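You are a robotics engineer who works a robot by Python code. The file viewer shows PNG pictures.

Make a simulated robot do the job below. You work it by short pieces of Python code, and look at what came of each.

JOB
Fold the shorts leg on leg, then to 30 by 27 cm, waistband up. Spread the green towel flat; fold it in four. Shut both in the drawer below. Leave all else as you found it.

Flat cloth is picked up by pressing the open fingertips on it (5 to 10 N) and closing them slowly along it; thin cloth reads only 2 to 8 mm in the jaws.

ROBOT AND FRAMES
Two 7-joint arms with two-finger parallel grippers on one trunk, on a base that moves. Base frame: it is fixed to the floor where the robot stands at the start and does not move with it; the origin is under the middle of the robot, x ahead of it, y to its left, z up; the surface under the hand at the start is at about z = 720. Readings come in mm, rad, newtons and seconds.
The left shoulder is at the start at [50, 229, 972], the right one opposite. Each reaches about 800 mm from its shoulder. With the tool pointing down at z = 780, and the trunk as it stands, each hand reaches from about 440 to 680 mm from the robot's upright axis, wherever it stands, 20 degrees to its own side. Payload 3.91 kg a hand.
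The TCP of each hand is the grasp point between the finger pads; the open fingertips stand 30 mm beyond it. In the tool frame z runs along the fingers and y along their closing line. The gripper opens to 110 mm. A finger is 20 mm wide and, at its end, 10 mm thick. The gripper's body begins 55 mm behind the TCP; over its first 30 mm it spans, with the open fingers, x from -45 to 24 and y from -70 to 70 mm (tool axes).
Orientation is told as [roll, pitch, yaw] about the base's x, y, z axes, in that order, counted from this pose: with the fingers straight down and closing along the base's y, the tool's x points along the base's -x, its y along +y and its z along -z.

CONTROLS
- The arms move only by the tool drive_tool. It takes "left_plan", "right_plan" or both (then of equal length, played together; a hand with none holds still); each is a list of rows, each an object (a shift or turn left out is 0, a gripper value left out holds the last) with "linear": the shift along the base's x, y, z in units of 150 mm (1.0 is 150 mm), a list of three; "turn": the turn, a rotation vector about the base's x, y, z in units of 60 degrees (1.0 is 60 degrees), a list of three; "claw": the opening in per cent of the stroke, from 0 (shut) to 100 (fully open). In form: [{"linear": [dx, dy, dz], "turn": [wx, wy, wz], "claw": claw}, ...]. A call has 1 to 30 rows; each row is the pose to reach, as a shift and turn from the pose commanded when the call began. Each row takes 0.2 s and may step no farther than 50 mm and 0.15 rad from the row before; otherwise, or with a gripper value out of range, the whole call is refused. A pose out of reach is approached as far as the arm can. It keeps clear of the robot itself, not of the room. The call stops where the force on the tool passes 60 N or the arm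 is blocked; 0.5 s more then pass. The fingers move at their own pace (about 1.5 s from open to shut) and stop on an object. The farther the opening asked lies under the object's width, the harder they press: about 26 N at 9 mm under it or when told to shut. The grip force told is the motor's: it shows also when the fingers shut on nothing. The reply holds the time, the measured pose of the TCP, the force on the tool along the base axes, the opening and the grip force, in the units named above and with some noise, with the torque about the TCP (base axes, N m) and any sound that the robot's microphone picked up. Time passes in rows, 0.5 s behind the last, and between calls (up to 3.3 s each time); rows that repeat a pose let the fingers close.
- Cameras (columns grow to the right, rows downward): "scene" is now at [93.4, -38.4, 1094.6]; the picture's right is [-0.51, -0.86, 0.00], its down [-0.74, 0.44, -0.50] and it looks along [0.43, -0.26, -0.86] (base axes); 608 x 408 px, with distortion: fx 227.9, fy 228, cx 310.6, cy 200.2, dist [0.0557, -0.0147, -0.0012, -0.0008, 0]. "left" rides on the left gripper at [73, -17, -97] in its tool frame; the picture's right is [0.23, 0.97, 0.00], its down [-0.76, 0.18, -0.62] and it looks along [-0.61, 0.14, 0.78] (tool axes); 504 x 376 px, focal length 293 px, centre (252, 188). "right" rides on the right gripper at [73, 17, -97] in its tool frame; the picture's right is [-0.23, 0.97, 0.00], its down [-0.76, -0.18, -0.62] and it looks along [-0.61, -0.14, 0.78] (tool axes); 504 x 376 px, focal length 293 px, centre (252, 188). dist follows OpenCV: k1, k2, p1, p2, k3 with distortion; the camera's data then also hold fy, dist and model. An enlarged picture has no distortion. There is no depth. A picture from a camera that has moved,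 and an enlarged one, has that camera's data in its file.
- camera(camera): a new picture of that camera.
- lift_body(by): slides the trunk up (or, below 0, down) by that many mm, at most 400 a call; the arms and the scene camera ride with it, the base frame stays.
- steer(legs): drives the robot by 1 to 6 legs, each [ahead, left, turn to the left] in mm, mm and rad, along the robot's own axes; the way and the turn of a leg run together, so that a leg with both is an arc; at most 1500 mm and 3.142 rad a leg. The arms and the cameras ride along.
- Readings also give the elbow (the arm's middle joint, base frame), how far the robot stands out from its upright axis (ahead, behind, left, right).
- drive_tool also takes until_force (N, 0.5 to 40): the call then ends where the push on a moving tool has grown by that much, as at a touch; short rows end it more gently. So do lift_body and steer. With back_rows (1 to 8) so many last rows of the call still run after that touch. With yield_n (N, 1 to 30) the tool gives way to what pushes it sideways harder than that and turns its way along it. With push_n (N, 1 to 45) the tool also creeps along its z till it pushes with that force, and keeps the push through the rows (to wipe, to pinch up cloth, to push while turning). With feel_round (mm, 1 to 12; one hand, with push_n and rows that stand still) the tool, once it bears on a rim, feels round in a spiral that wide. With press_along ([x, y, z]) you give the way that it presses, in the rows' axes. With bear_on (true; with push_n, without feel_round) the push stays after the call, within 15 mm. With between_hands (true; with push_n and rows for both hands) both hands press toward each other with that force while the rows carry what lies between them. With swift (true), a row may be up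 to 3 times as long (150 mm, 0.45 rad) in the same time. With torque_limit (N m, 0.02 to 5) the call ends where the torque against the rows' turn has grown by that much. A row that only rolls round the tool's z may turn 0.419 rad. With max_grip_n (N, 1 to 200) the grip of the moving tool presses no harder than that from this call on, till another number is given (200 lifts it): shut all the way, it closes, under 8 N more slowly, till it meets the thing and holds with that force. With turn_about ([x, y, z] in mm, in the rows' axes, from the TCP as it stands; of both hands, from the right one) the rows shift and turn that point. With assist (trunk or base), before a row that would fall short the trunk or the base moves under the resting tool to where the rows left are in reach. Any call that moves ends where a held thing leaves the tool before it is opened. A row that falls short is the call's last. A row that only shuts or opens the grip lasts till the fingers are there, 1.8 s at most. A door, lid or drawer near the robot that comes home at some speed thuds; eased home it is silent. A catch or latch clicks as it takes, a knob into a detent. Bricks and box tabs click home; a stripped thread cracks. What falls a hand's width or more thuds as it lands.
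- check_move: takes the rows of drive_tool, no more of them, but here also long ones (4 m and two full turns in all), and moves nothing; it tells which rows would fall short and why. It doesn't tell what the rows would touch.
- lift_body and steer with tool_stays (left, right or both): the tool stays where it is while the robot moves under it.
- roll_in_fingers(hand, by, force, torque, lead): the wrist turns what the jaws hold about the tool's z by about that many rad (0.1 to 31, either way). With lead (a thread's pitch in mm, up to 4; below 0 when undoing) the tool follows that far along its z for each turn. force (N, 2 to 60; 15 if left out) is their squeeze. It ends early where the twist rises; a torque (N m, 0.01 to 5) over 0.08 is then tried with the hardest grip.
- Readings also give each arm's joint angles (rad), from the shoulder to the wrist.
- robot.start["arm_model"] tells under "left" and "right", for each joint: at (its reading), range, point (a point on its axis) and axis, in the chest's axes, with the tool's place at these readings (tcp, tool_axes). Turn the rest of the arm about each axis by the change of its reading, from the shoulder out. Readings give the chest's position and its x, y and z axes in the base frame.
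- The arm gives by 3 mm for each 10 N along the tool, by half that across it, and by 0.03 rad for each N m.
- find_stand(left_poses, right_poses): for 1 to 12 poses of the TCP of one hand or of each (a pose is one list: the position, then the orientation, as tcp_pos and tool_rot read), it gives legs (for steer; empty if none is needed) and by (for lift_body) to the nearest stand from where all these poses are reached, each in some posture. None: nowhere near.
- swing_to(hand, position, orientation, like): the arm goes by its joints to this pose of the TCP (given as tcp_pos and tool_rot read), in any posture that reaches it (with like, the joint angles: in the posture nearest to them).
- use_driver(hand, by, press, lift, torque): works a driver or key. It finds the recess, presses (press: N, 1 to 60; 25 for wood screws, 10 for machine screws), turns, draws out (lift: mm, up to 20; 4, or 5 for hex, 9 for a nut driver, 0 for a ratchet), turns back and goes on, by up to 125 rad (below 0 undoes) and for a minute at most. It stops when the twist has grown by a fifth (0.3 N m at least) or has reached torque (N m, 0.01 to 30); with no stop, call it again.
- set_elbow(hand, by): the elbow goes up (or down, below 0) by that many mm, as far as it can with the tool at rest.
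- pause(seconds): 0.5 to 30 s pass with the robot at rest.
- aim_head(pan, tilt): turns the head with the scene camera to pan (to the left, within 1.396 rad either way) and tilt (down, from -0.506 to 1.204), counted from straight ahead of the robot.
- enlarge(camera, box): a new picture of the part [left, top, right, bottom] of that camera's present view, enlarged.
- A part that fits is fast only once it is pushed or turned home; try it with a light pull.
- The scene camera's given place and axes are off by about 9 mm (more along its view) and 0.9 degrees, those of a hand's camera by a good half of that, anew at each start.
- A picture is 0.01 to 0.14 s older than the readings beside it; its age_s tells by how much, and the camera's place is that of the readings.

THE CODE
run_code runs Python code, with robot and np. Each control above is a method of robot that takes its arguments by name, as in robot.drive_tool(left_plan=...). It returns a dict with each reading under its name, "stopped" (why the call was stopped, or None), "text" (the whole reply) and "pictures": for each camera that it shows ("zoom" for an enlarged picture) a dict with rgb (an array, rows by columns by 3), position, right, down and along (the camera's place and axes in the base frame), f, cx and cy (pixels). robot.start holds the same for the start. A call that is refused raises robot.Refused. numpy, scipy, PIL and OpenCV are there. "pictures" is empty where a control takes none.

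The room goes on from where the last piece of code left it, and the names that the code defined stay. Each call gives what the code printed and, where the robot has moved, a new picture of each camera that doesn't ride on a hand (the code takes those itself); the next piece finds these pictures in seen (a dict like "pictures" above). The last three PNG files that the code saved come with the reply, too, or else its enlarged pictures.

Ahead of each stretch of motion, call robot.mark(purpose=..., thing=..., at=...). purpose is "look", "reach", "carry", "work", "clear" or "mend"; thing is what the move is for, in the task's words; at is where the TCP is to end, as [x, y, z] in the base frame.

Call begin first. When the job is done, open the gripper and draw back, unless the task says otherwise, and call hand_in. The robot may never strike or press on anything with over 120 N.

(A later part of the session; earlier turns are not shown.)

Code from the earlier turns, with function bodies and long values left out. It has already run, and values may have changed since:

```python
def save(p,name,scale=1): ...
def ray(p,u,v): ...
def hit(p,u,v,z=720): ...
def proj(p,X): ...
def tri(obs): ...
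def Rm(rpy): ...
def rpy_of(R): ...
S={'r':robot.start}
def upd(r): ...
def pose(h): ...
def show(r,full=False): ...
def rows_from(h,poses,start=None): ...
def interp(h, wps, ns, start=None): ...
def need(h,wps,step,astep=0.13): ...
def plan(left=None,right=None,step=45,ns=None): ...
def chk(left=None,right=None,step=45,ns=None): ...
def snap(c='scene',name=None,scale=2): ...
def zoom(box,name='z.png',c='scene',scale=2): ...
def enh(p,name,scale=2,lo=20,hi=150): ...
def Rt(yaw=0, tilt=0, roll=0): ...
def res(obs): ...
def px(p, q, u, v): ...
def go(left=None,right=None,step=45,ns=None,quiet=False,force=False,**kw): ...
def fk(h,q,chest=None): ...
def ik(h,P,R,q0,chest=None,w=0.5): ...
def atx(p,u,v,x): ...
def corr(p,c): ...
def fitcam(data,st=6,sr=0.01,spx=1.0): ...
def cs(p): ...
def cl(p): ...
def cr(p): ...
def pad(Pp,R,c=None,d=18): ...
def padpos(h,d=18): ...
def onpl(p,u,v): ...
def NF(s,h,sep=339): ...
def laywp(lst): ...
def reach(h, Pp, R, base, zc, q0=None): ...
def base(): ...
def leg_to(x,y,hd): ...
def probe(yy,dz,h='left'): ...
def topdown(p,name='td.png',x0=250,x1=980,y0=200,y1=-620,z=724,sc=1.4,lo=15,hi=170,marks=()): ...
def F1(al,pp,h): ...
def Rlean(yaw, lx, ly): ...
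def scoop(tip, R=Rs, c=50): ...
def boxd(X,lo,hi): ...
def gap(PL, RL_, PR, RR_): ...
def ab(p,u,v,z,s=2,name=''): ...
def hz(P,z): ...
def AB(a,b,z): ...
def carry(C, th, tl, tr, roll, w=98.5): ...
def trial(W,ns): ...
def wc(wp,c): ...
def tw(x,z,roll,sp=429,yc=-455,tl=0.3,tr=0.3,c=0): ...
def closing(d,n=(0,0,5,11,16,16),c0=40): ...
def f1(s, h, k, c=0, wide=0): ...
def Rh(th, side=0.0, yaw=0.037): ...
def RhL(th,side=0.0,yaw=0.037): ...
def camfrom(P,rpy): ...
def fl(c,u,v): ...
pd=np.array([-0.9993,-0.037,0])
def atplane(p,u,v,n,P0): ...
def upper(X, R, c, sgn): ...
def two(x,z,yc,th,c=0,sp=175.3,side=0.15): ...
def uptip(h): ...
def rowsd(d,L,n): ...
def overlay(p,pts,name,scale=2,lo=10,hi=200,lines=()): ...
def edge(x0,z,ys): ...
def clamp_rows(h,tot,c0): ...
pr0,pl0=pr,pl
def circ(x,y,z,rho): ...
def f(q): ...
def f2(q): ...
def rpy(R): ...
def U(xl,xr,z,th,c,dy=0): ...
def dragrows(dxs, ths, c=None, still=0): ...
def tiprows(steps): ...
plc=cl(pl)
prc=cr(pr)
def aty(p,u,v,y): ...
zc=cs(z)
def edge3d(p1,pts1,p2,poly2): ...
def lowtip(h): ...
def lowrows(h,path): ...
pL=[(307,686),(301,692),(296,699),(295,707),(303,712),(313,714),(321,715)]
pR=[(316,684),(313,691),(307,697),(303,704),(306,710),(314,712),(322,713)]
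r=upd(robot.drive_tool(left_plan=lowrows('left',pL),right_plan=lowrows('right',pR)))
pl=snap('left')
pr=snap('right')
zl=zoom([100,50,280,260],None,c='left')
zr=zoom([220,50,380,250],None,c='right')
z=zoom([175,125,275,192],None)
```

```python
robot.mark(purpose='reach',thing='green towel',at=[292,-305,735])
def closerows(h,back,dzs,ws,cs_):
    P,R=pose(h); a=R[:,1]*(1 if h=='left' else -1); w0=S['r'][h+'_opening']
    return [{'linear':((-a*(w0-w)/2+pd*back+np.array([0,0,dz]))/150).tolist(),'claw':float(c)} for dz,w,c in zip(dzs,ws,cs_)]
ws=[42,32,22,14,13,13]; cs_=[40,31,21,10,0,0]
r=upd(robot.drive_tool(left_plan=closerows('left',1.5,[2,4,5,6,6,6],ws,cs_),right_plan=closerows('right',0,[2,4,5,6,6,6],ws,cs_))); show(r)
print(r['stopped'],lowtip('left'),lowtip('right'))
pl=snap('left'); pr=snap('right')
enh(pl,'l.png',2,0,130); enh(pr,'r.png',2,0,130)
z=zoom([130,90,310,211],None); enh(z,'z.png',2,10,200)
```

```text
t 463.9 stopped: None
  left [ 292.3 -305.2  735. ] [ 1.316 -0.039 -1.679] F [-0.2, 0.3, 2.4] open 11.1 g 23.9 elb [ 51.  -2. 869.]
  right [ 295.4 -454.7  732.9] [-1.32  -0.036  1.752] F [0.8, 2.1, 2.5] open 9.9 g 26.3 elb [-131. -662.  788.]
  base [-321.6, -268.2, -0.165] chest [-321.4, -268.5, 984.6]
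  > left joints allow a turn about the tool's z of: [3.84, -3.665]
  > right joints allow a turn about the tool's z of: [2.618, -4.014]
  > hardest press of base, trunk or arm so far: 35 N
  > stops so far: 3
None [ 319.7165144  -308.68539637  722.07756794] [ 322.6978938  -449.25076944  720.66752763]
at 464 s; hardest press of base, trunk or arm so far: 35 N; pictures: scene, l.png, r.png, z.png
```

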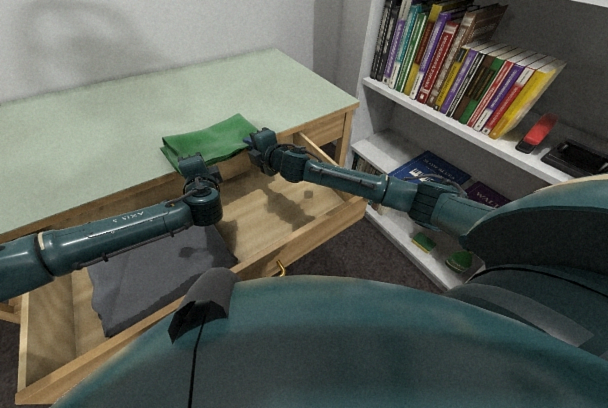

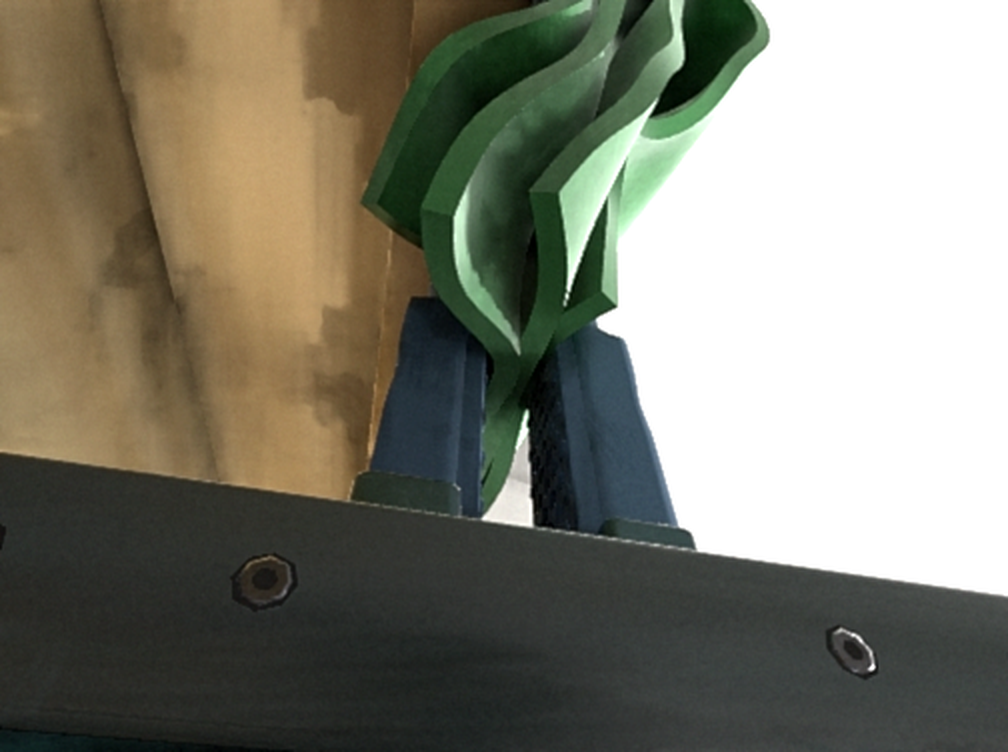

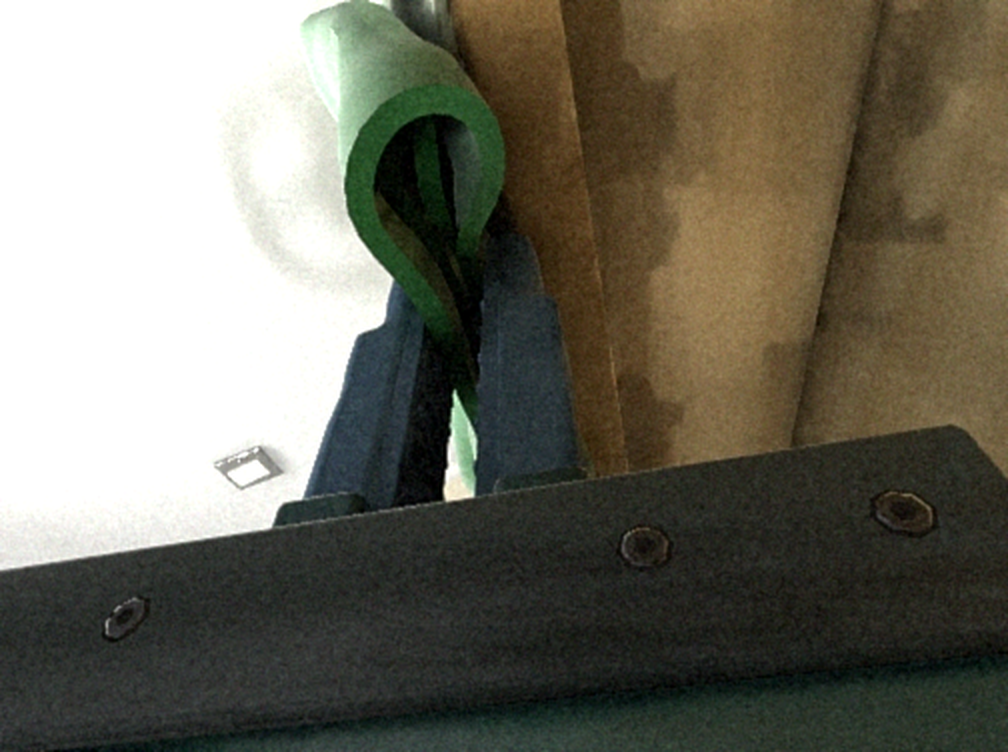

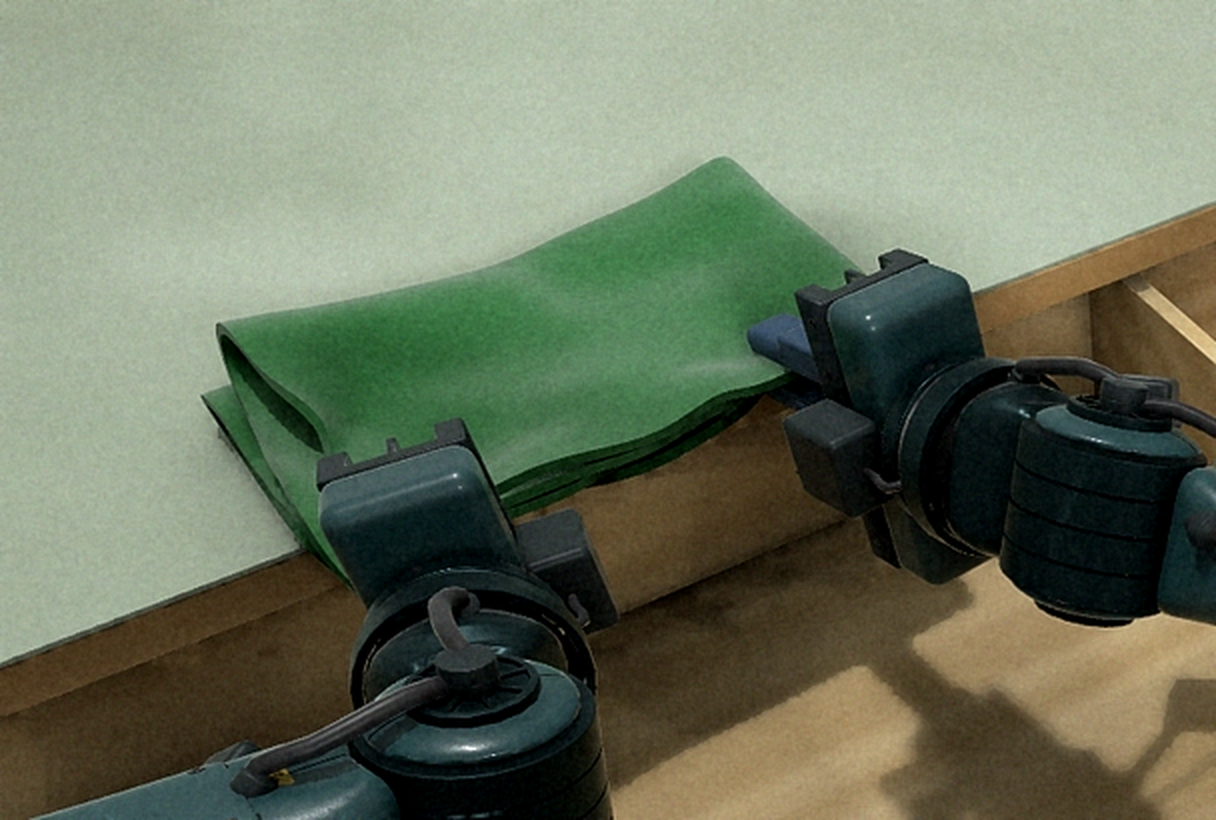

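```python
robot.mark(purpose='carry',thing='green towel',at=[228,-372,815])
a_,b_=padpos('left',30),padpos('right',30); spT=np.linalg.norm((a_-b_)[:2]); ycT=(a_[1]+b_[1])/2; print(a_,b_,spT,ycT)
W=[two(312,762,ycT-2,1.15,0,spT),two(290,798,ycT-15,0.9,0,spT),two(262,808,ycT-42,0.68,0,spT),two(245,790,-444,0.6,0,spT)]
r=go(left=[w[0] for w in W],right=[w[1] for w in W],ns=[3,3,3,3])
print(r['stopped'],padpos('left',30),padpos('right',30))
pl=snap('left'); pr=snap('right')
enh(pl,'l.png',2,5,170); enh(pr,'r.png',2,5,170)
z=zoom([170,90,380,231],None); enh(z,'z.png',2,5,170)
```

```text
[ 321.12981615 -308.6282798   727.44430026] [ 323.93735184 -449.19914468  725.45956046] 140.59889868008304 -378.9137122370853
t 466.8 stopped: None
  left [ 226.2 -369.6  814.3] [ 0.599 -0.121 -1.62 ] F [0.1, 0.3, 0.0] open 10.2 g 22.1 elb [ 73. -51. 931.]
  right [ 231.5 -518.7  814.2] [-0.599 -0.122  1.688] F [0.2, 1.3, -0.3] open 9.6 g 25.0 elb [-109. -727.  912.]
  base [-321.6, -268.2, -0.165] chest [-321.0, -268.6, 985.0]
  > left joints allow a turn about the tool's z of: [3.142, -3.84]
  > right joints allow a turn about the tool's z of: [4.887, -2.094]
  > hardest press of base, trunk or arm so far: 35 N
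  > stops so far: 3
None [ 242.94694042 -373.41900664  789.70416347] [ 247.9458681  -513.72747937  789.60716647]
at 468 s; hardest press of base, trunk or arm so far: 35 N; pictures: scene, l.png, r.png, z.png
```

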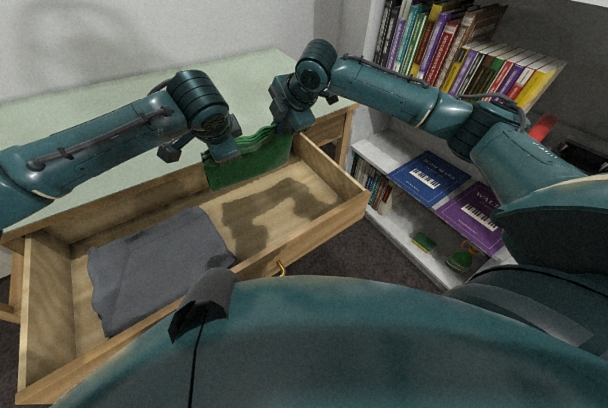

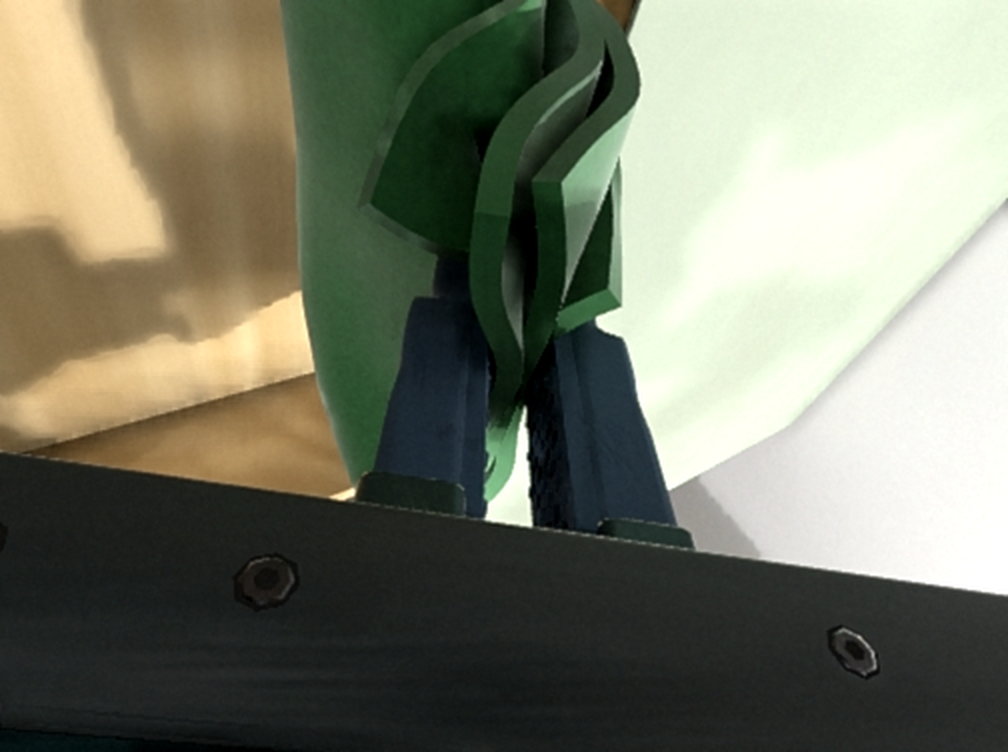

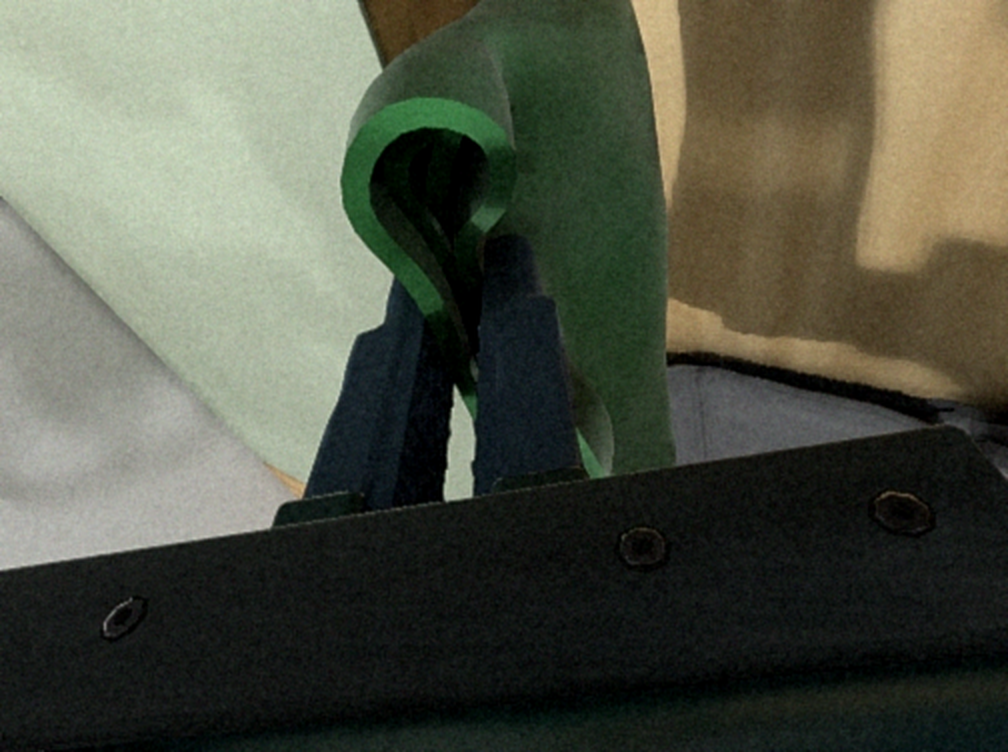

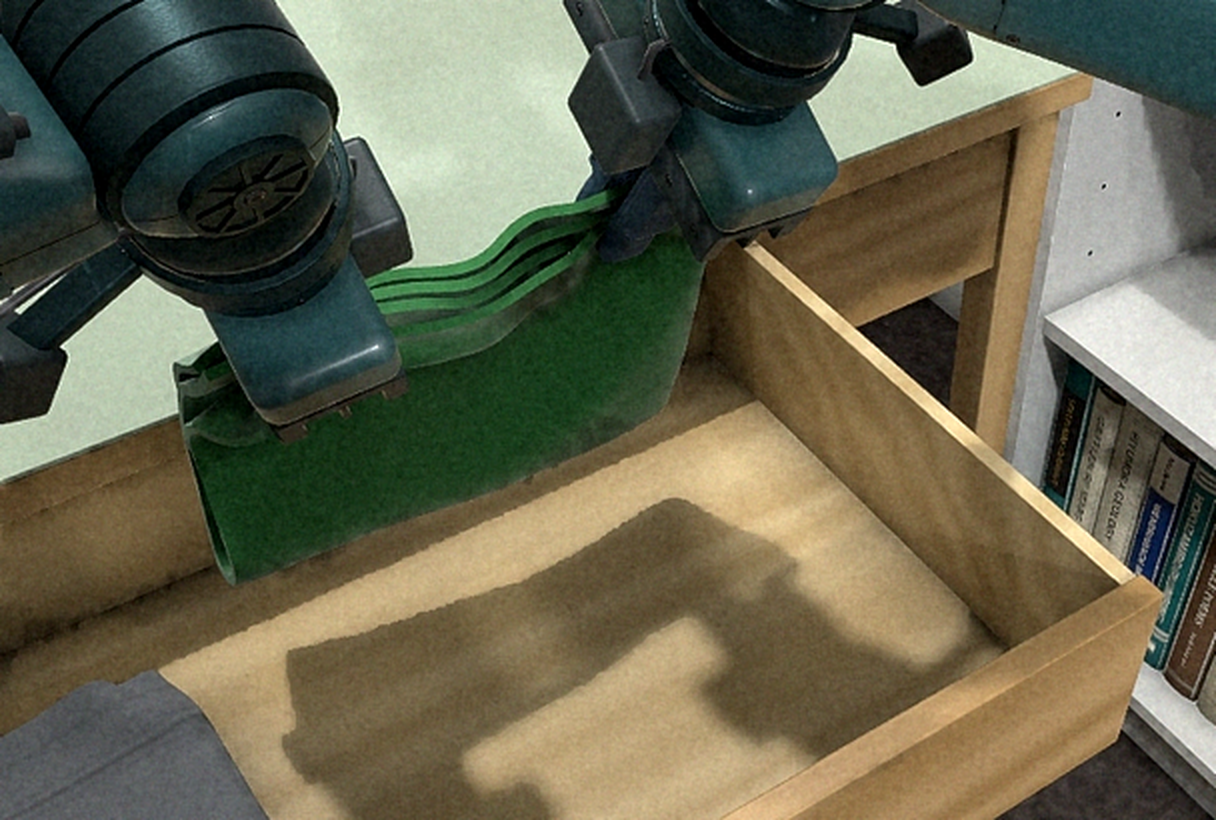

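```python
zc=cs(z)
for x in (255,275,295): print(x,[atx(zc,u/2,v/2,x).round(0) for u,v in [(232,585),(450,500),(662,412)]])
robot.mark(purpose='carry',thing='green towel',at=[175,-372,650])
W=[two(258,745,-444,0.62,0,spT),two(266,706,-444,0.68,0,spT),two(243,677,-444.5,0.7,0,spT),two(192,624,-446,0.58,0,spT)]
r=go(left=[w[0] for w in W],right=[w[1] for w in W],ns=[2,2,2,4])
print(r['stopped'],padpos('left',30),padpos('right',30))
pl=snap('left'); pr=snap('right')
enh(pl,'l.png',2,5,170); enh(pr,'r.png',2,5,170)
z=zoom([170,130,380,271],None); enh(z,'z.png',2,5,170)
```

```text
255 [array([ 255., -305.,  671.]), array([ 255., -412.,  670.]), array([ 255., -530.,  672.])]
275 [array([ 275., -305.,  652.]), array([ 275., -416.,  651.]), array([ 275., -539.,  653.])]
295 [array([ 295., -305.,  633.]), array([ 295., -421.,  632.]), array([ 295., -548.,  634.])]
t 470.8 stopped: None
  left [ 172.9 -372.5  648.4] [ 0.582 -0.126 -1.613] F [0.4, 0.4, 0.1] open 10.2 g 22.2 elb [ 44. -51. 844.]
  right [ 178.  -521.8  648.8] [-0.587 -0.125  1.693] F [0.6, 1.0, -0.4] open 9.6 g 25.5 elb [-158. -737.  848.]
  base [-321.6, -268.2, -0.165] chest [-321.0, -268.5, 983.5]
  > left joints allow a turn about the tool's z of: [3.665, -3.316]
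  > right joints allow a turn about the tool's z of: [4.712, -3.142]
  > hardest press of base, trunk or arm so far: 35 N
  > stops so far: 3
None [ 189.24331489 -376.34229537  623.53772286] [ 194.11244224 -516.68359344  624.01670746]
at 471 s; hardest press of base, trunk or arm so far: 35 N; pictures: scene, l.png, r.png, z.png
```

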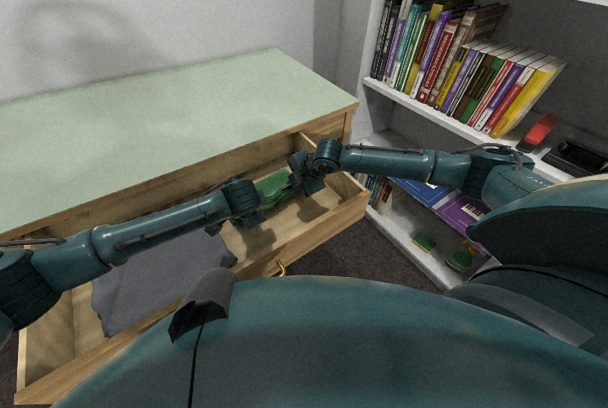

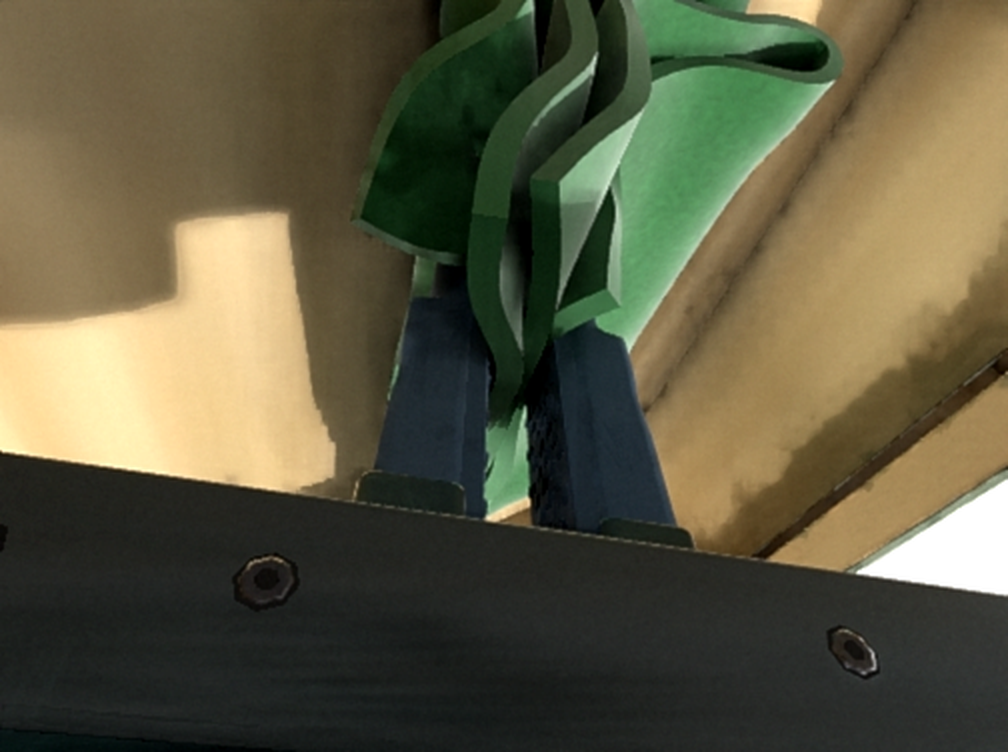

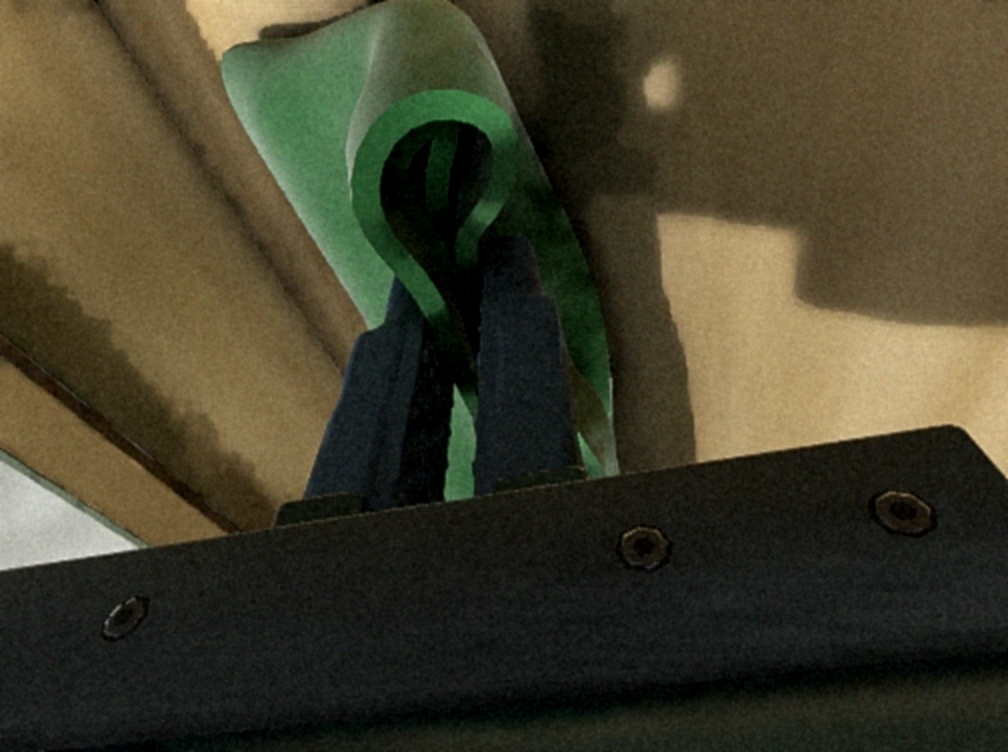

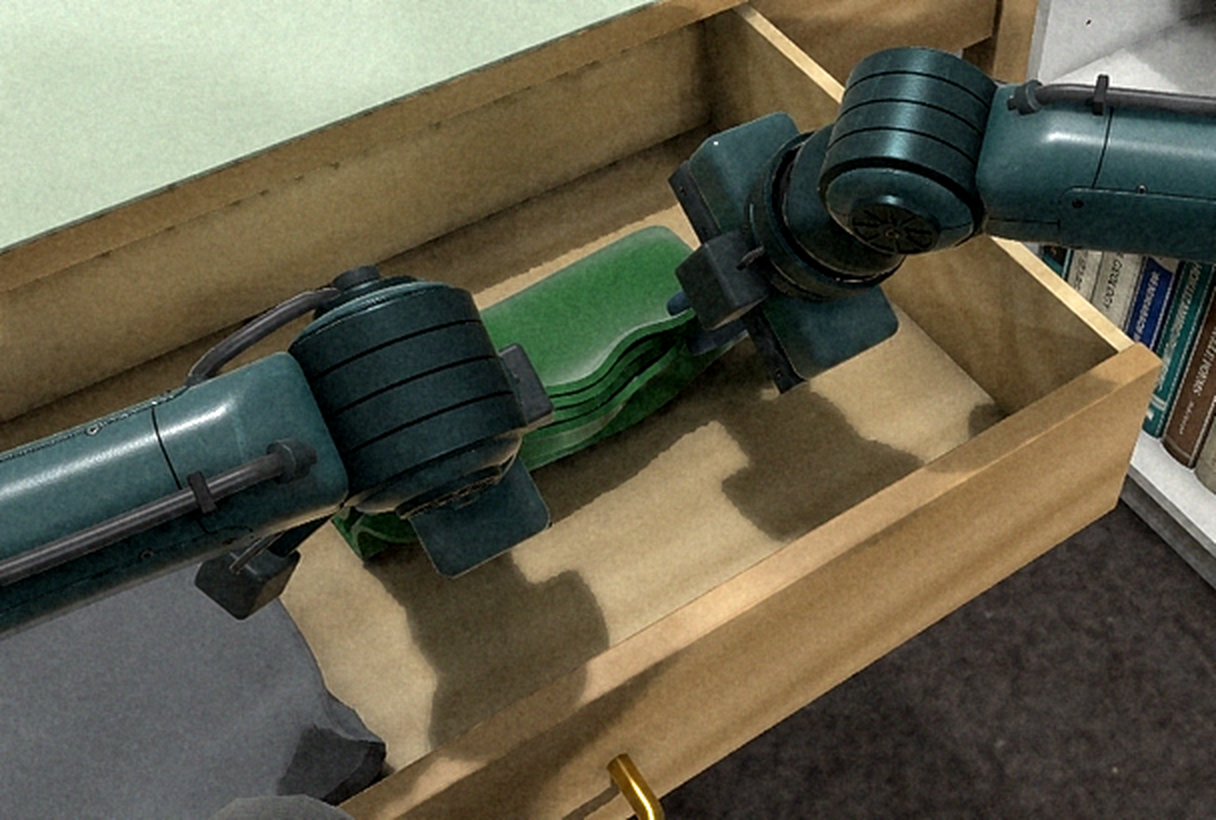

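```python
robot.mark(purpose='clear',thing='green towel',at=[125,-372,755])
def cen(xu,zu,th,w): return xu-np.cos(th)*w/2, zu-np.sin(th)*w/2
steps=[(195,628,0.58,24,12),(195,629,0.55,40,24),(194,630,0.5,55,38),(185,629,0.4,62,52),(172,630,0.3,66,58),(165,645,0.25,66,60),(165,735,0.2,66,60)]
W=[two(*cen(xu,zu,th,w),-446.5,th,c,spT) for xu,zu,th,w,c in steps]
r=go(left=[w[0] for w in W],right=[w[1] for w in W],ns=[1,1,1,1,1,1,3])
print(r['stopped'],padpos('left',30),padpos('right',30))
pl=snap('left'); pr=snap('right')
enh(pl,'l.png',2,5,190); enh(pr,'r.png',2,5,170)
z=zoom([170,130,380,271],None); enh(z,'z.png',2,5,170)
```

```text
t 473.2 stopped: None
  left [ 123.9 -371.3  758.4] [ 0.206 -0.15  -1.562] F [0.3, 0.3, 0.1] open 66.9 g 0.1 elb [ 62. -49. 888.]
  right [ 129.1 -521.2  757.4] [-0.204 -0.152  1.641] F [0.3, 0.4, -0.4] open 66.6 g 0.0 elb [-134. -746.  906.]
  base [-321.7, -268.2, -0.165] chest [-321.1, -268.5, 984.7]
  > left joints allow a turn about the tool's z of: [3.142, -3.316]
  > right joints allow a turn about the tool's z of: [4.189, -2.094]
  > hardest press of base, trunk or arm so far: 35 N
  > stops so far: 3
None [ 130.07474709 -375.63420982  729.36403741] [ 134.85064071 -516.33636598  728.36079899]
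at 473 s; hardest press of base, trunk or arm so far: 35 N; pictures: scene, l.png, r.png, z.png
```

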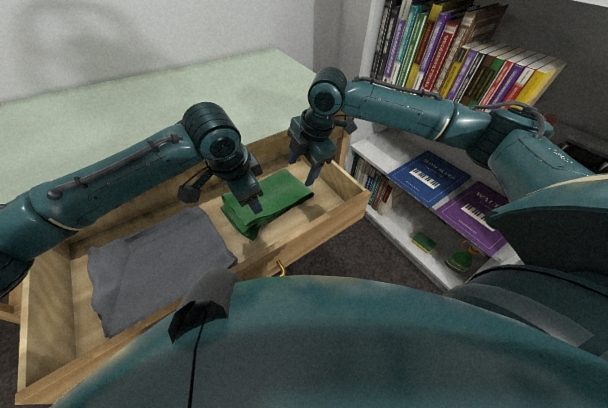

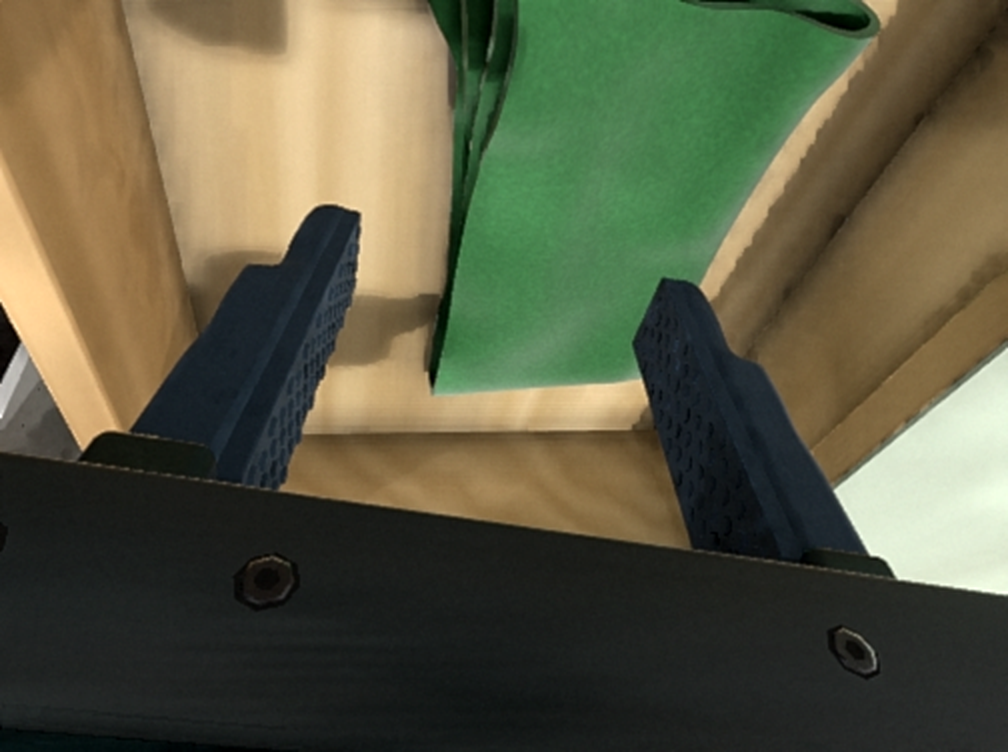

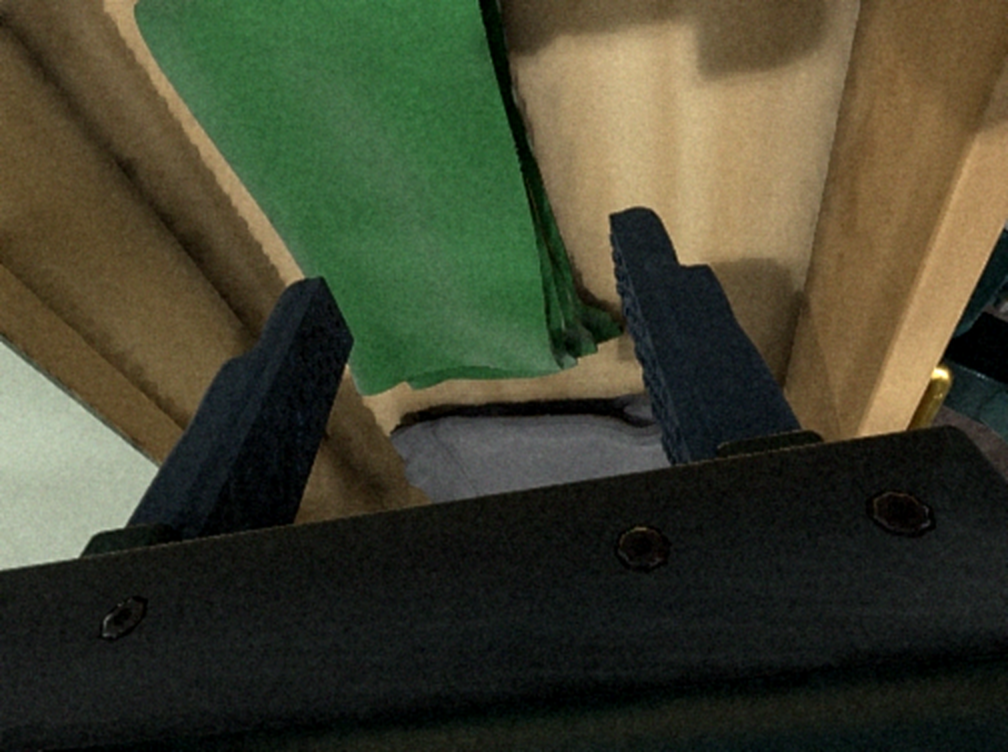

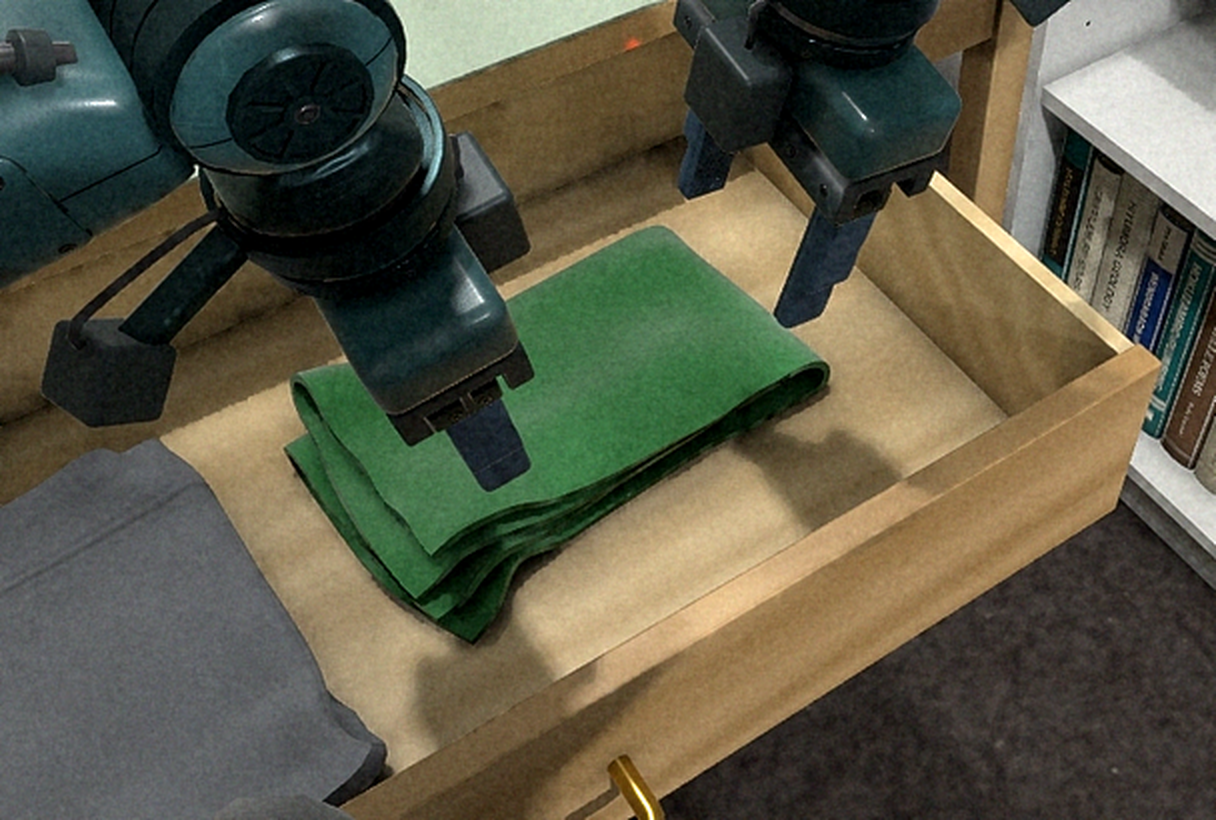

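```python
zc=cs(z); prc=cr(pr); plc=cl(pl)
z3=zoom([212,185,282,245],None); enh(z3,'z3.png',2,0,130)
zr=zoom([240,130,340,205],None,c='right'); enh(zr,'zr.png',2,0,110)
topdown(zc,'a.png',x0=60,x1=360,y0=-250,y1=-640,z=597,sc=2.6,lo=5,hi=170)
```

```text
at 473 s; hardest press of base, trunk or arm so far: 35 N; pictures: z3.png, zr.png, a.png
```

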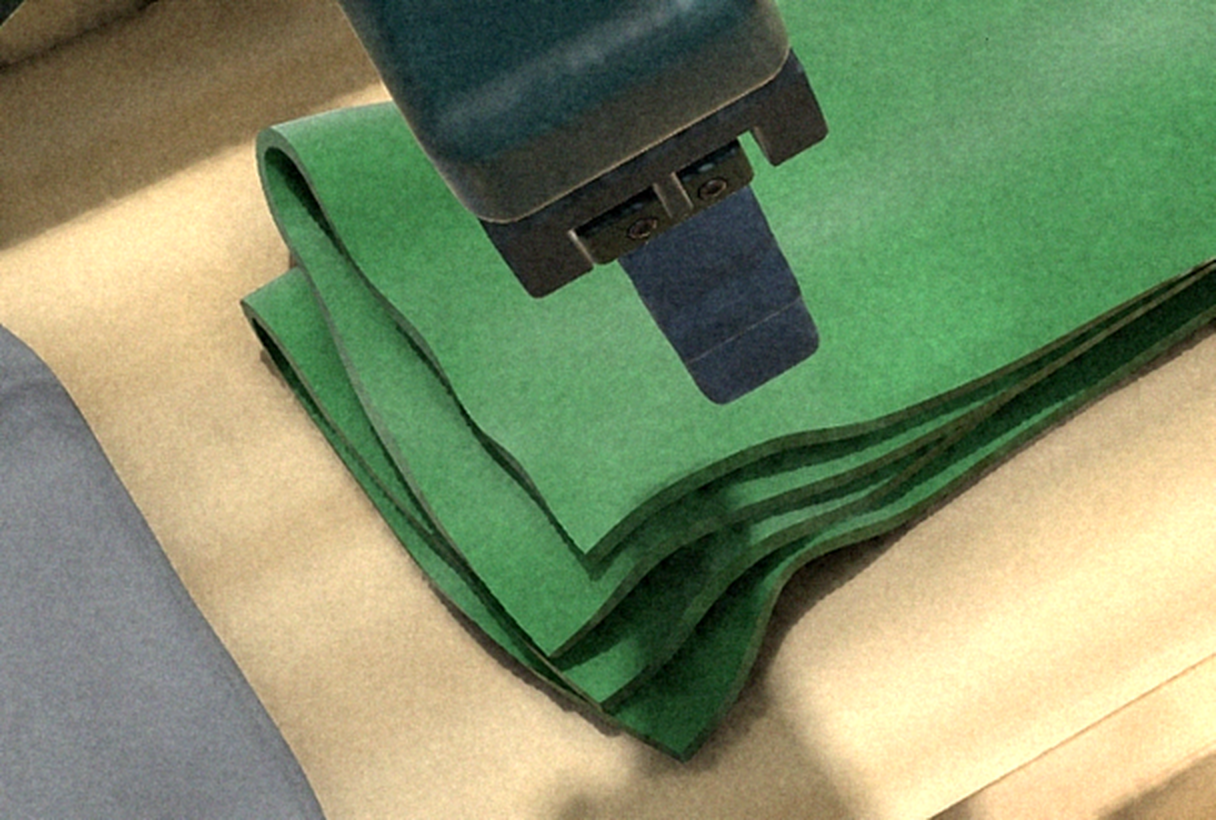

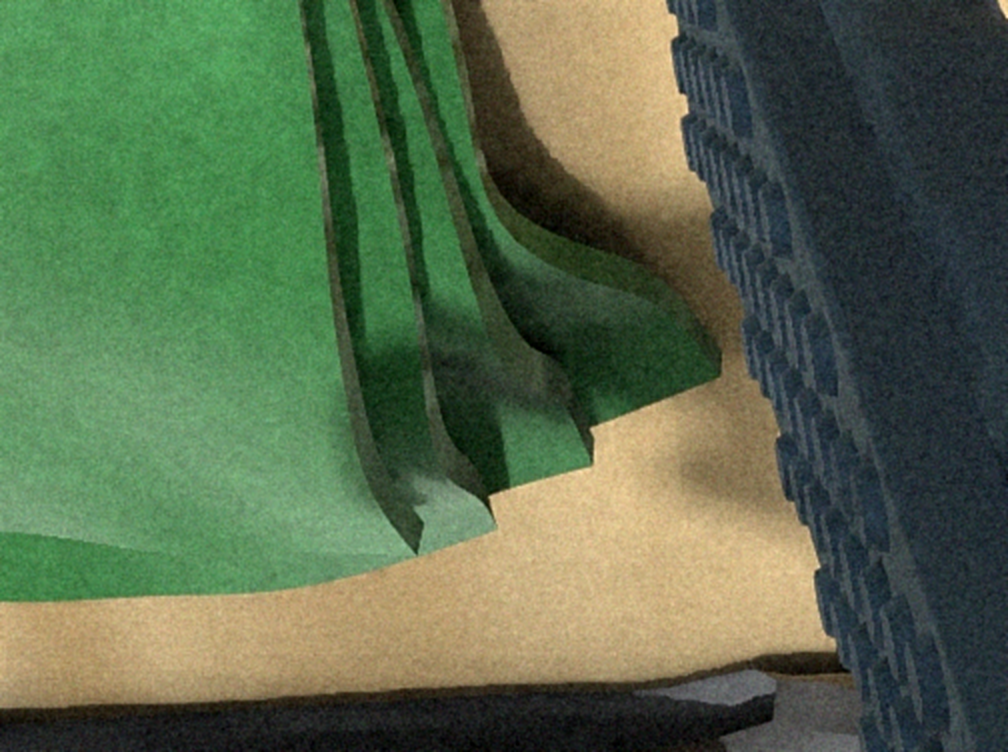

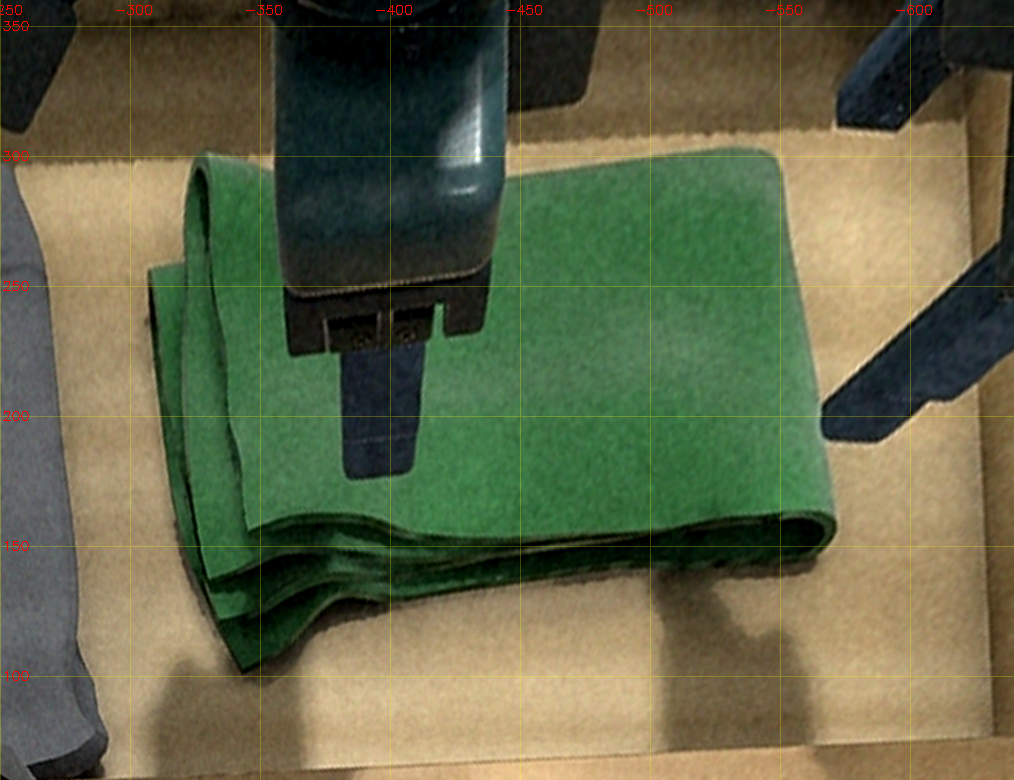

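```python
Z3=cs(z3); ZR=cr(zr)
for nm,a,b in (('bottom',(683,755),(720,376)),('2nd',(603,703),(592,466)),('3rd',(548,657),(496,530)),('top',(587,553),(417,554))):
    print(nm,res([(Z3,a[0]/2,a[1]/2),(ZR,b[0]/2,b[1]/2)]))
print('far upper loop',res([(zc,300/2,373/2),(plc,876/2,30/2)]))
```

```text
bottom (array([ 112.1, -345. ,  580.2]), [array([2. , 1.5]), array([-3.3,  2.6])])
2nd (array([ 127.6, -335.7,  586.2]), [array([2.1, 1.8]), array([-3.5,  2.7])])
3rd (array([ 139.5, -330.2,  591.9]), [array([2.3, 2. ]), array([-3.8,  3. ])])
top (array([ 146.1, -345.1,  608.9]), [array([2.6, 2.4]), array([-4.7,  3.7])])
far upper loop (array([ 288. , -329.6,  608.9]), [array([-0. ,  0.7]), array([0.5, 0.9])])
at 473 s; hardest press of base, trunk or arm so far: 35 N; pictures: none, as the robot has not moved
```

```python
P0c=cl(pl0); R0c=cr(pr0)
print('L0 outer/inner',[hit(P0c,u/2,v/2,692).round(0) for u,v in [(135,10),(205,10),(200,350),(247,320)]])
print('R0 inner/outer',[hit(R0c,u/2,v/2,692).round(0) for u,v in [(768,10),(830,10),(738,330),(779,330)]])
print('R now',[hit(prc,u/2,v/2,692).round(0) for u,v in [(985,140),(865,425),(1005,235),(912,425)]])
def PL(x,z,th,c=0,y0=-292): return pad([x,y0+0.037*(x+16),z],RhL(th,0.15),c,30)
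APP=[PL(40,728,0.25,10,-330),PL(-28,716,0.3,0),PL(-32,670,0.35,0),PL(-24,664,0.38,0)]
PUSH=[PL(20,663,0.45),PL(150,660,0.75),PL(280,657,0.98),PL(338,656,1.0)]
OUT=[PL(250,690,0.9,60),PL(150,760,0.4,100,-200)]
print(robot.check_move(**plan(APP+PUSH+OUT,None,45,[3,3,2,1,3,4,4,2,3,4]))['text'])
PRr,RRr=pose('right')
print([gap(w[0],w[1],PRr,RRr)[1].min() for w in APP+PUSH+OUT])
```

```text
L0 outer/inner [array([ -9., -53., 692.]), array([  5., -50., 692.]), array([  -7., -155.,  692.]), array([   9., -138.,  692.])]
R0 inner/outer [array([  12., -286.,  692.]), array([  -0., -284.,  692.]), array([   9., -190.,  692.]), array([  -4., -188.,  692.])]
R now [array([  22., -520.,  692.]), array([  20., -412.,  692.]), array([   9., -494.,  692.]), array([   6., -413.,  692.])]
every row is in reach
[np.float64(239.0), np.float64(289.0), np.float64(302.0), np.float64(303.0), np.float64(294.0), np.float64(289.0), np.float64(307.0), np.float64(313.0), np.float64(297.0), np.float64(367.0)]
at 473 s; hardest press of base, trunk or arm so far: 35 N; pictures: scene
```

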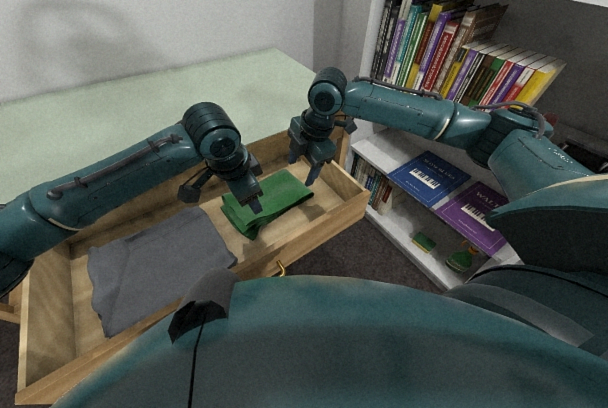

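```python
robot.mark(purpose='reach',thing='drawer',at=[-27,-288,692])
APP=[PL(45,728,0.25,0,-335),PL(-24,716,0.3,0),PL(-30,676,0.35,0),PL(-18,664,0.38,0)]
r=go(left=APP,ns=[3,3,2,1]); print(r['stopped'],padpos('left',30))
if not r['stopped'] and np.linalg.norm(r['left_contact_force'])<8:
    robot.mark(purpose='work',thing='drawer',at=[303,-276,673])
    PUSH=[PL(-11,664,0.385),PL(-3,664,0.39),PL(10,663.5,0.41),PL(30,663,0.45),PL(150,660,0.75),PL(280,657,0.98),PL(312,656,1.0),PL(328,656,1.0)]
    r=go(left=PUSH,ns=[1,1,1,1,5,5,2,2]); print(r['stopped'],padpos('left',30)); print([l for l in r['text'].split('\n') if 'sound' in l or 'heard' in l or 'mic' in l])
pl=snap('left'); enh(pl,'l.png',2,5,190)
z=zoom([60,100,380,315],None); enh(z,'z.png',2,5,200)
```

```text
t 476.0 stopped: None
  left [ -29.5 -288.2  692. ] [ 0.382 -0.134 -1.595] F [0.2, 0.4, 0.3] open 0.0 g 20.5 elb [ 50.  -2. 866.]
  right [ 129.1 -521.1  757.4] [-0.206 -0.152  1.641] F [0.1, 0.6, -0.4] open 66.6 g 0.1 elb [-134. -746.  906.]
  base [-321.6, -268.2, -0.165] chest [-321.2, -268.5, 984.9]
  > left joints allow a turn about the tool's z of: [4.538, -3.142]
  > hardest press of base, trunk or arm so far: 35 N
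  > stops so far: 3
None [ -18.40997069 -292.18865031  664.41192434]
t 480.0 stopped: None
  left [ 298.4 -271.9  675. ] [ 1.007 -0.08  -1.642] F [-14.0, 10.8, 7.2] open 0.0 g 20.8 elb [ 59.  10. 898.]
  right [ 128.5 -521.   758.4] [-0.208 -0.15   1.641] F [0.2, 0.5, -0.4] open 66.6 g 0.0 elb [-134. -746.  905.]
  base [-321.7, -268.2, -0.165] chest [-322.3, -268.1, 983.9]
  > left joints allow a turn about the tool's z of: [3.84, -4.014]
  > hardest press of base, trunk or arm so far: 35 N
  > stops so far: 3
None [ 323.60157298 -274.98192753  659.01931034]
[]
at 480 s; hardest press of base, trunk or arm so far: 35 N; pictures: scene, l.png, z.png
```

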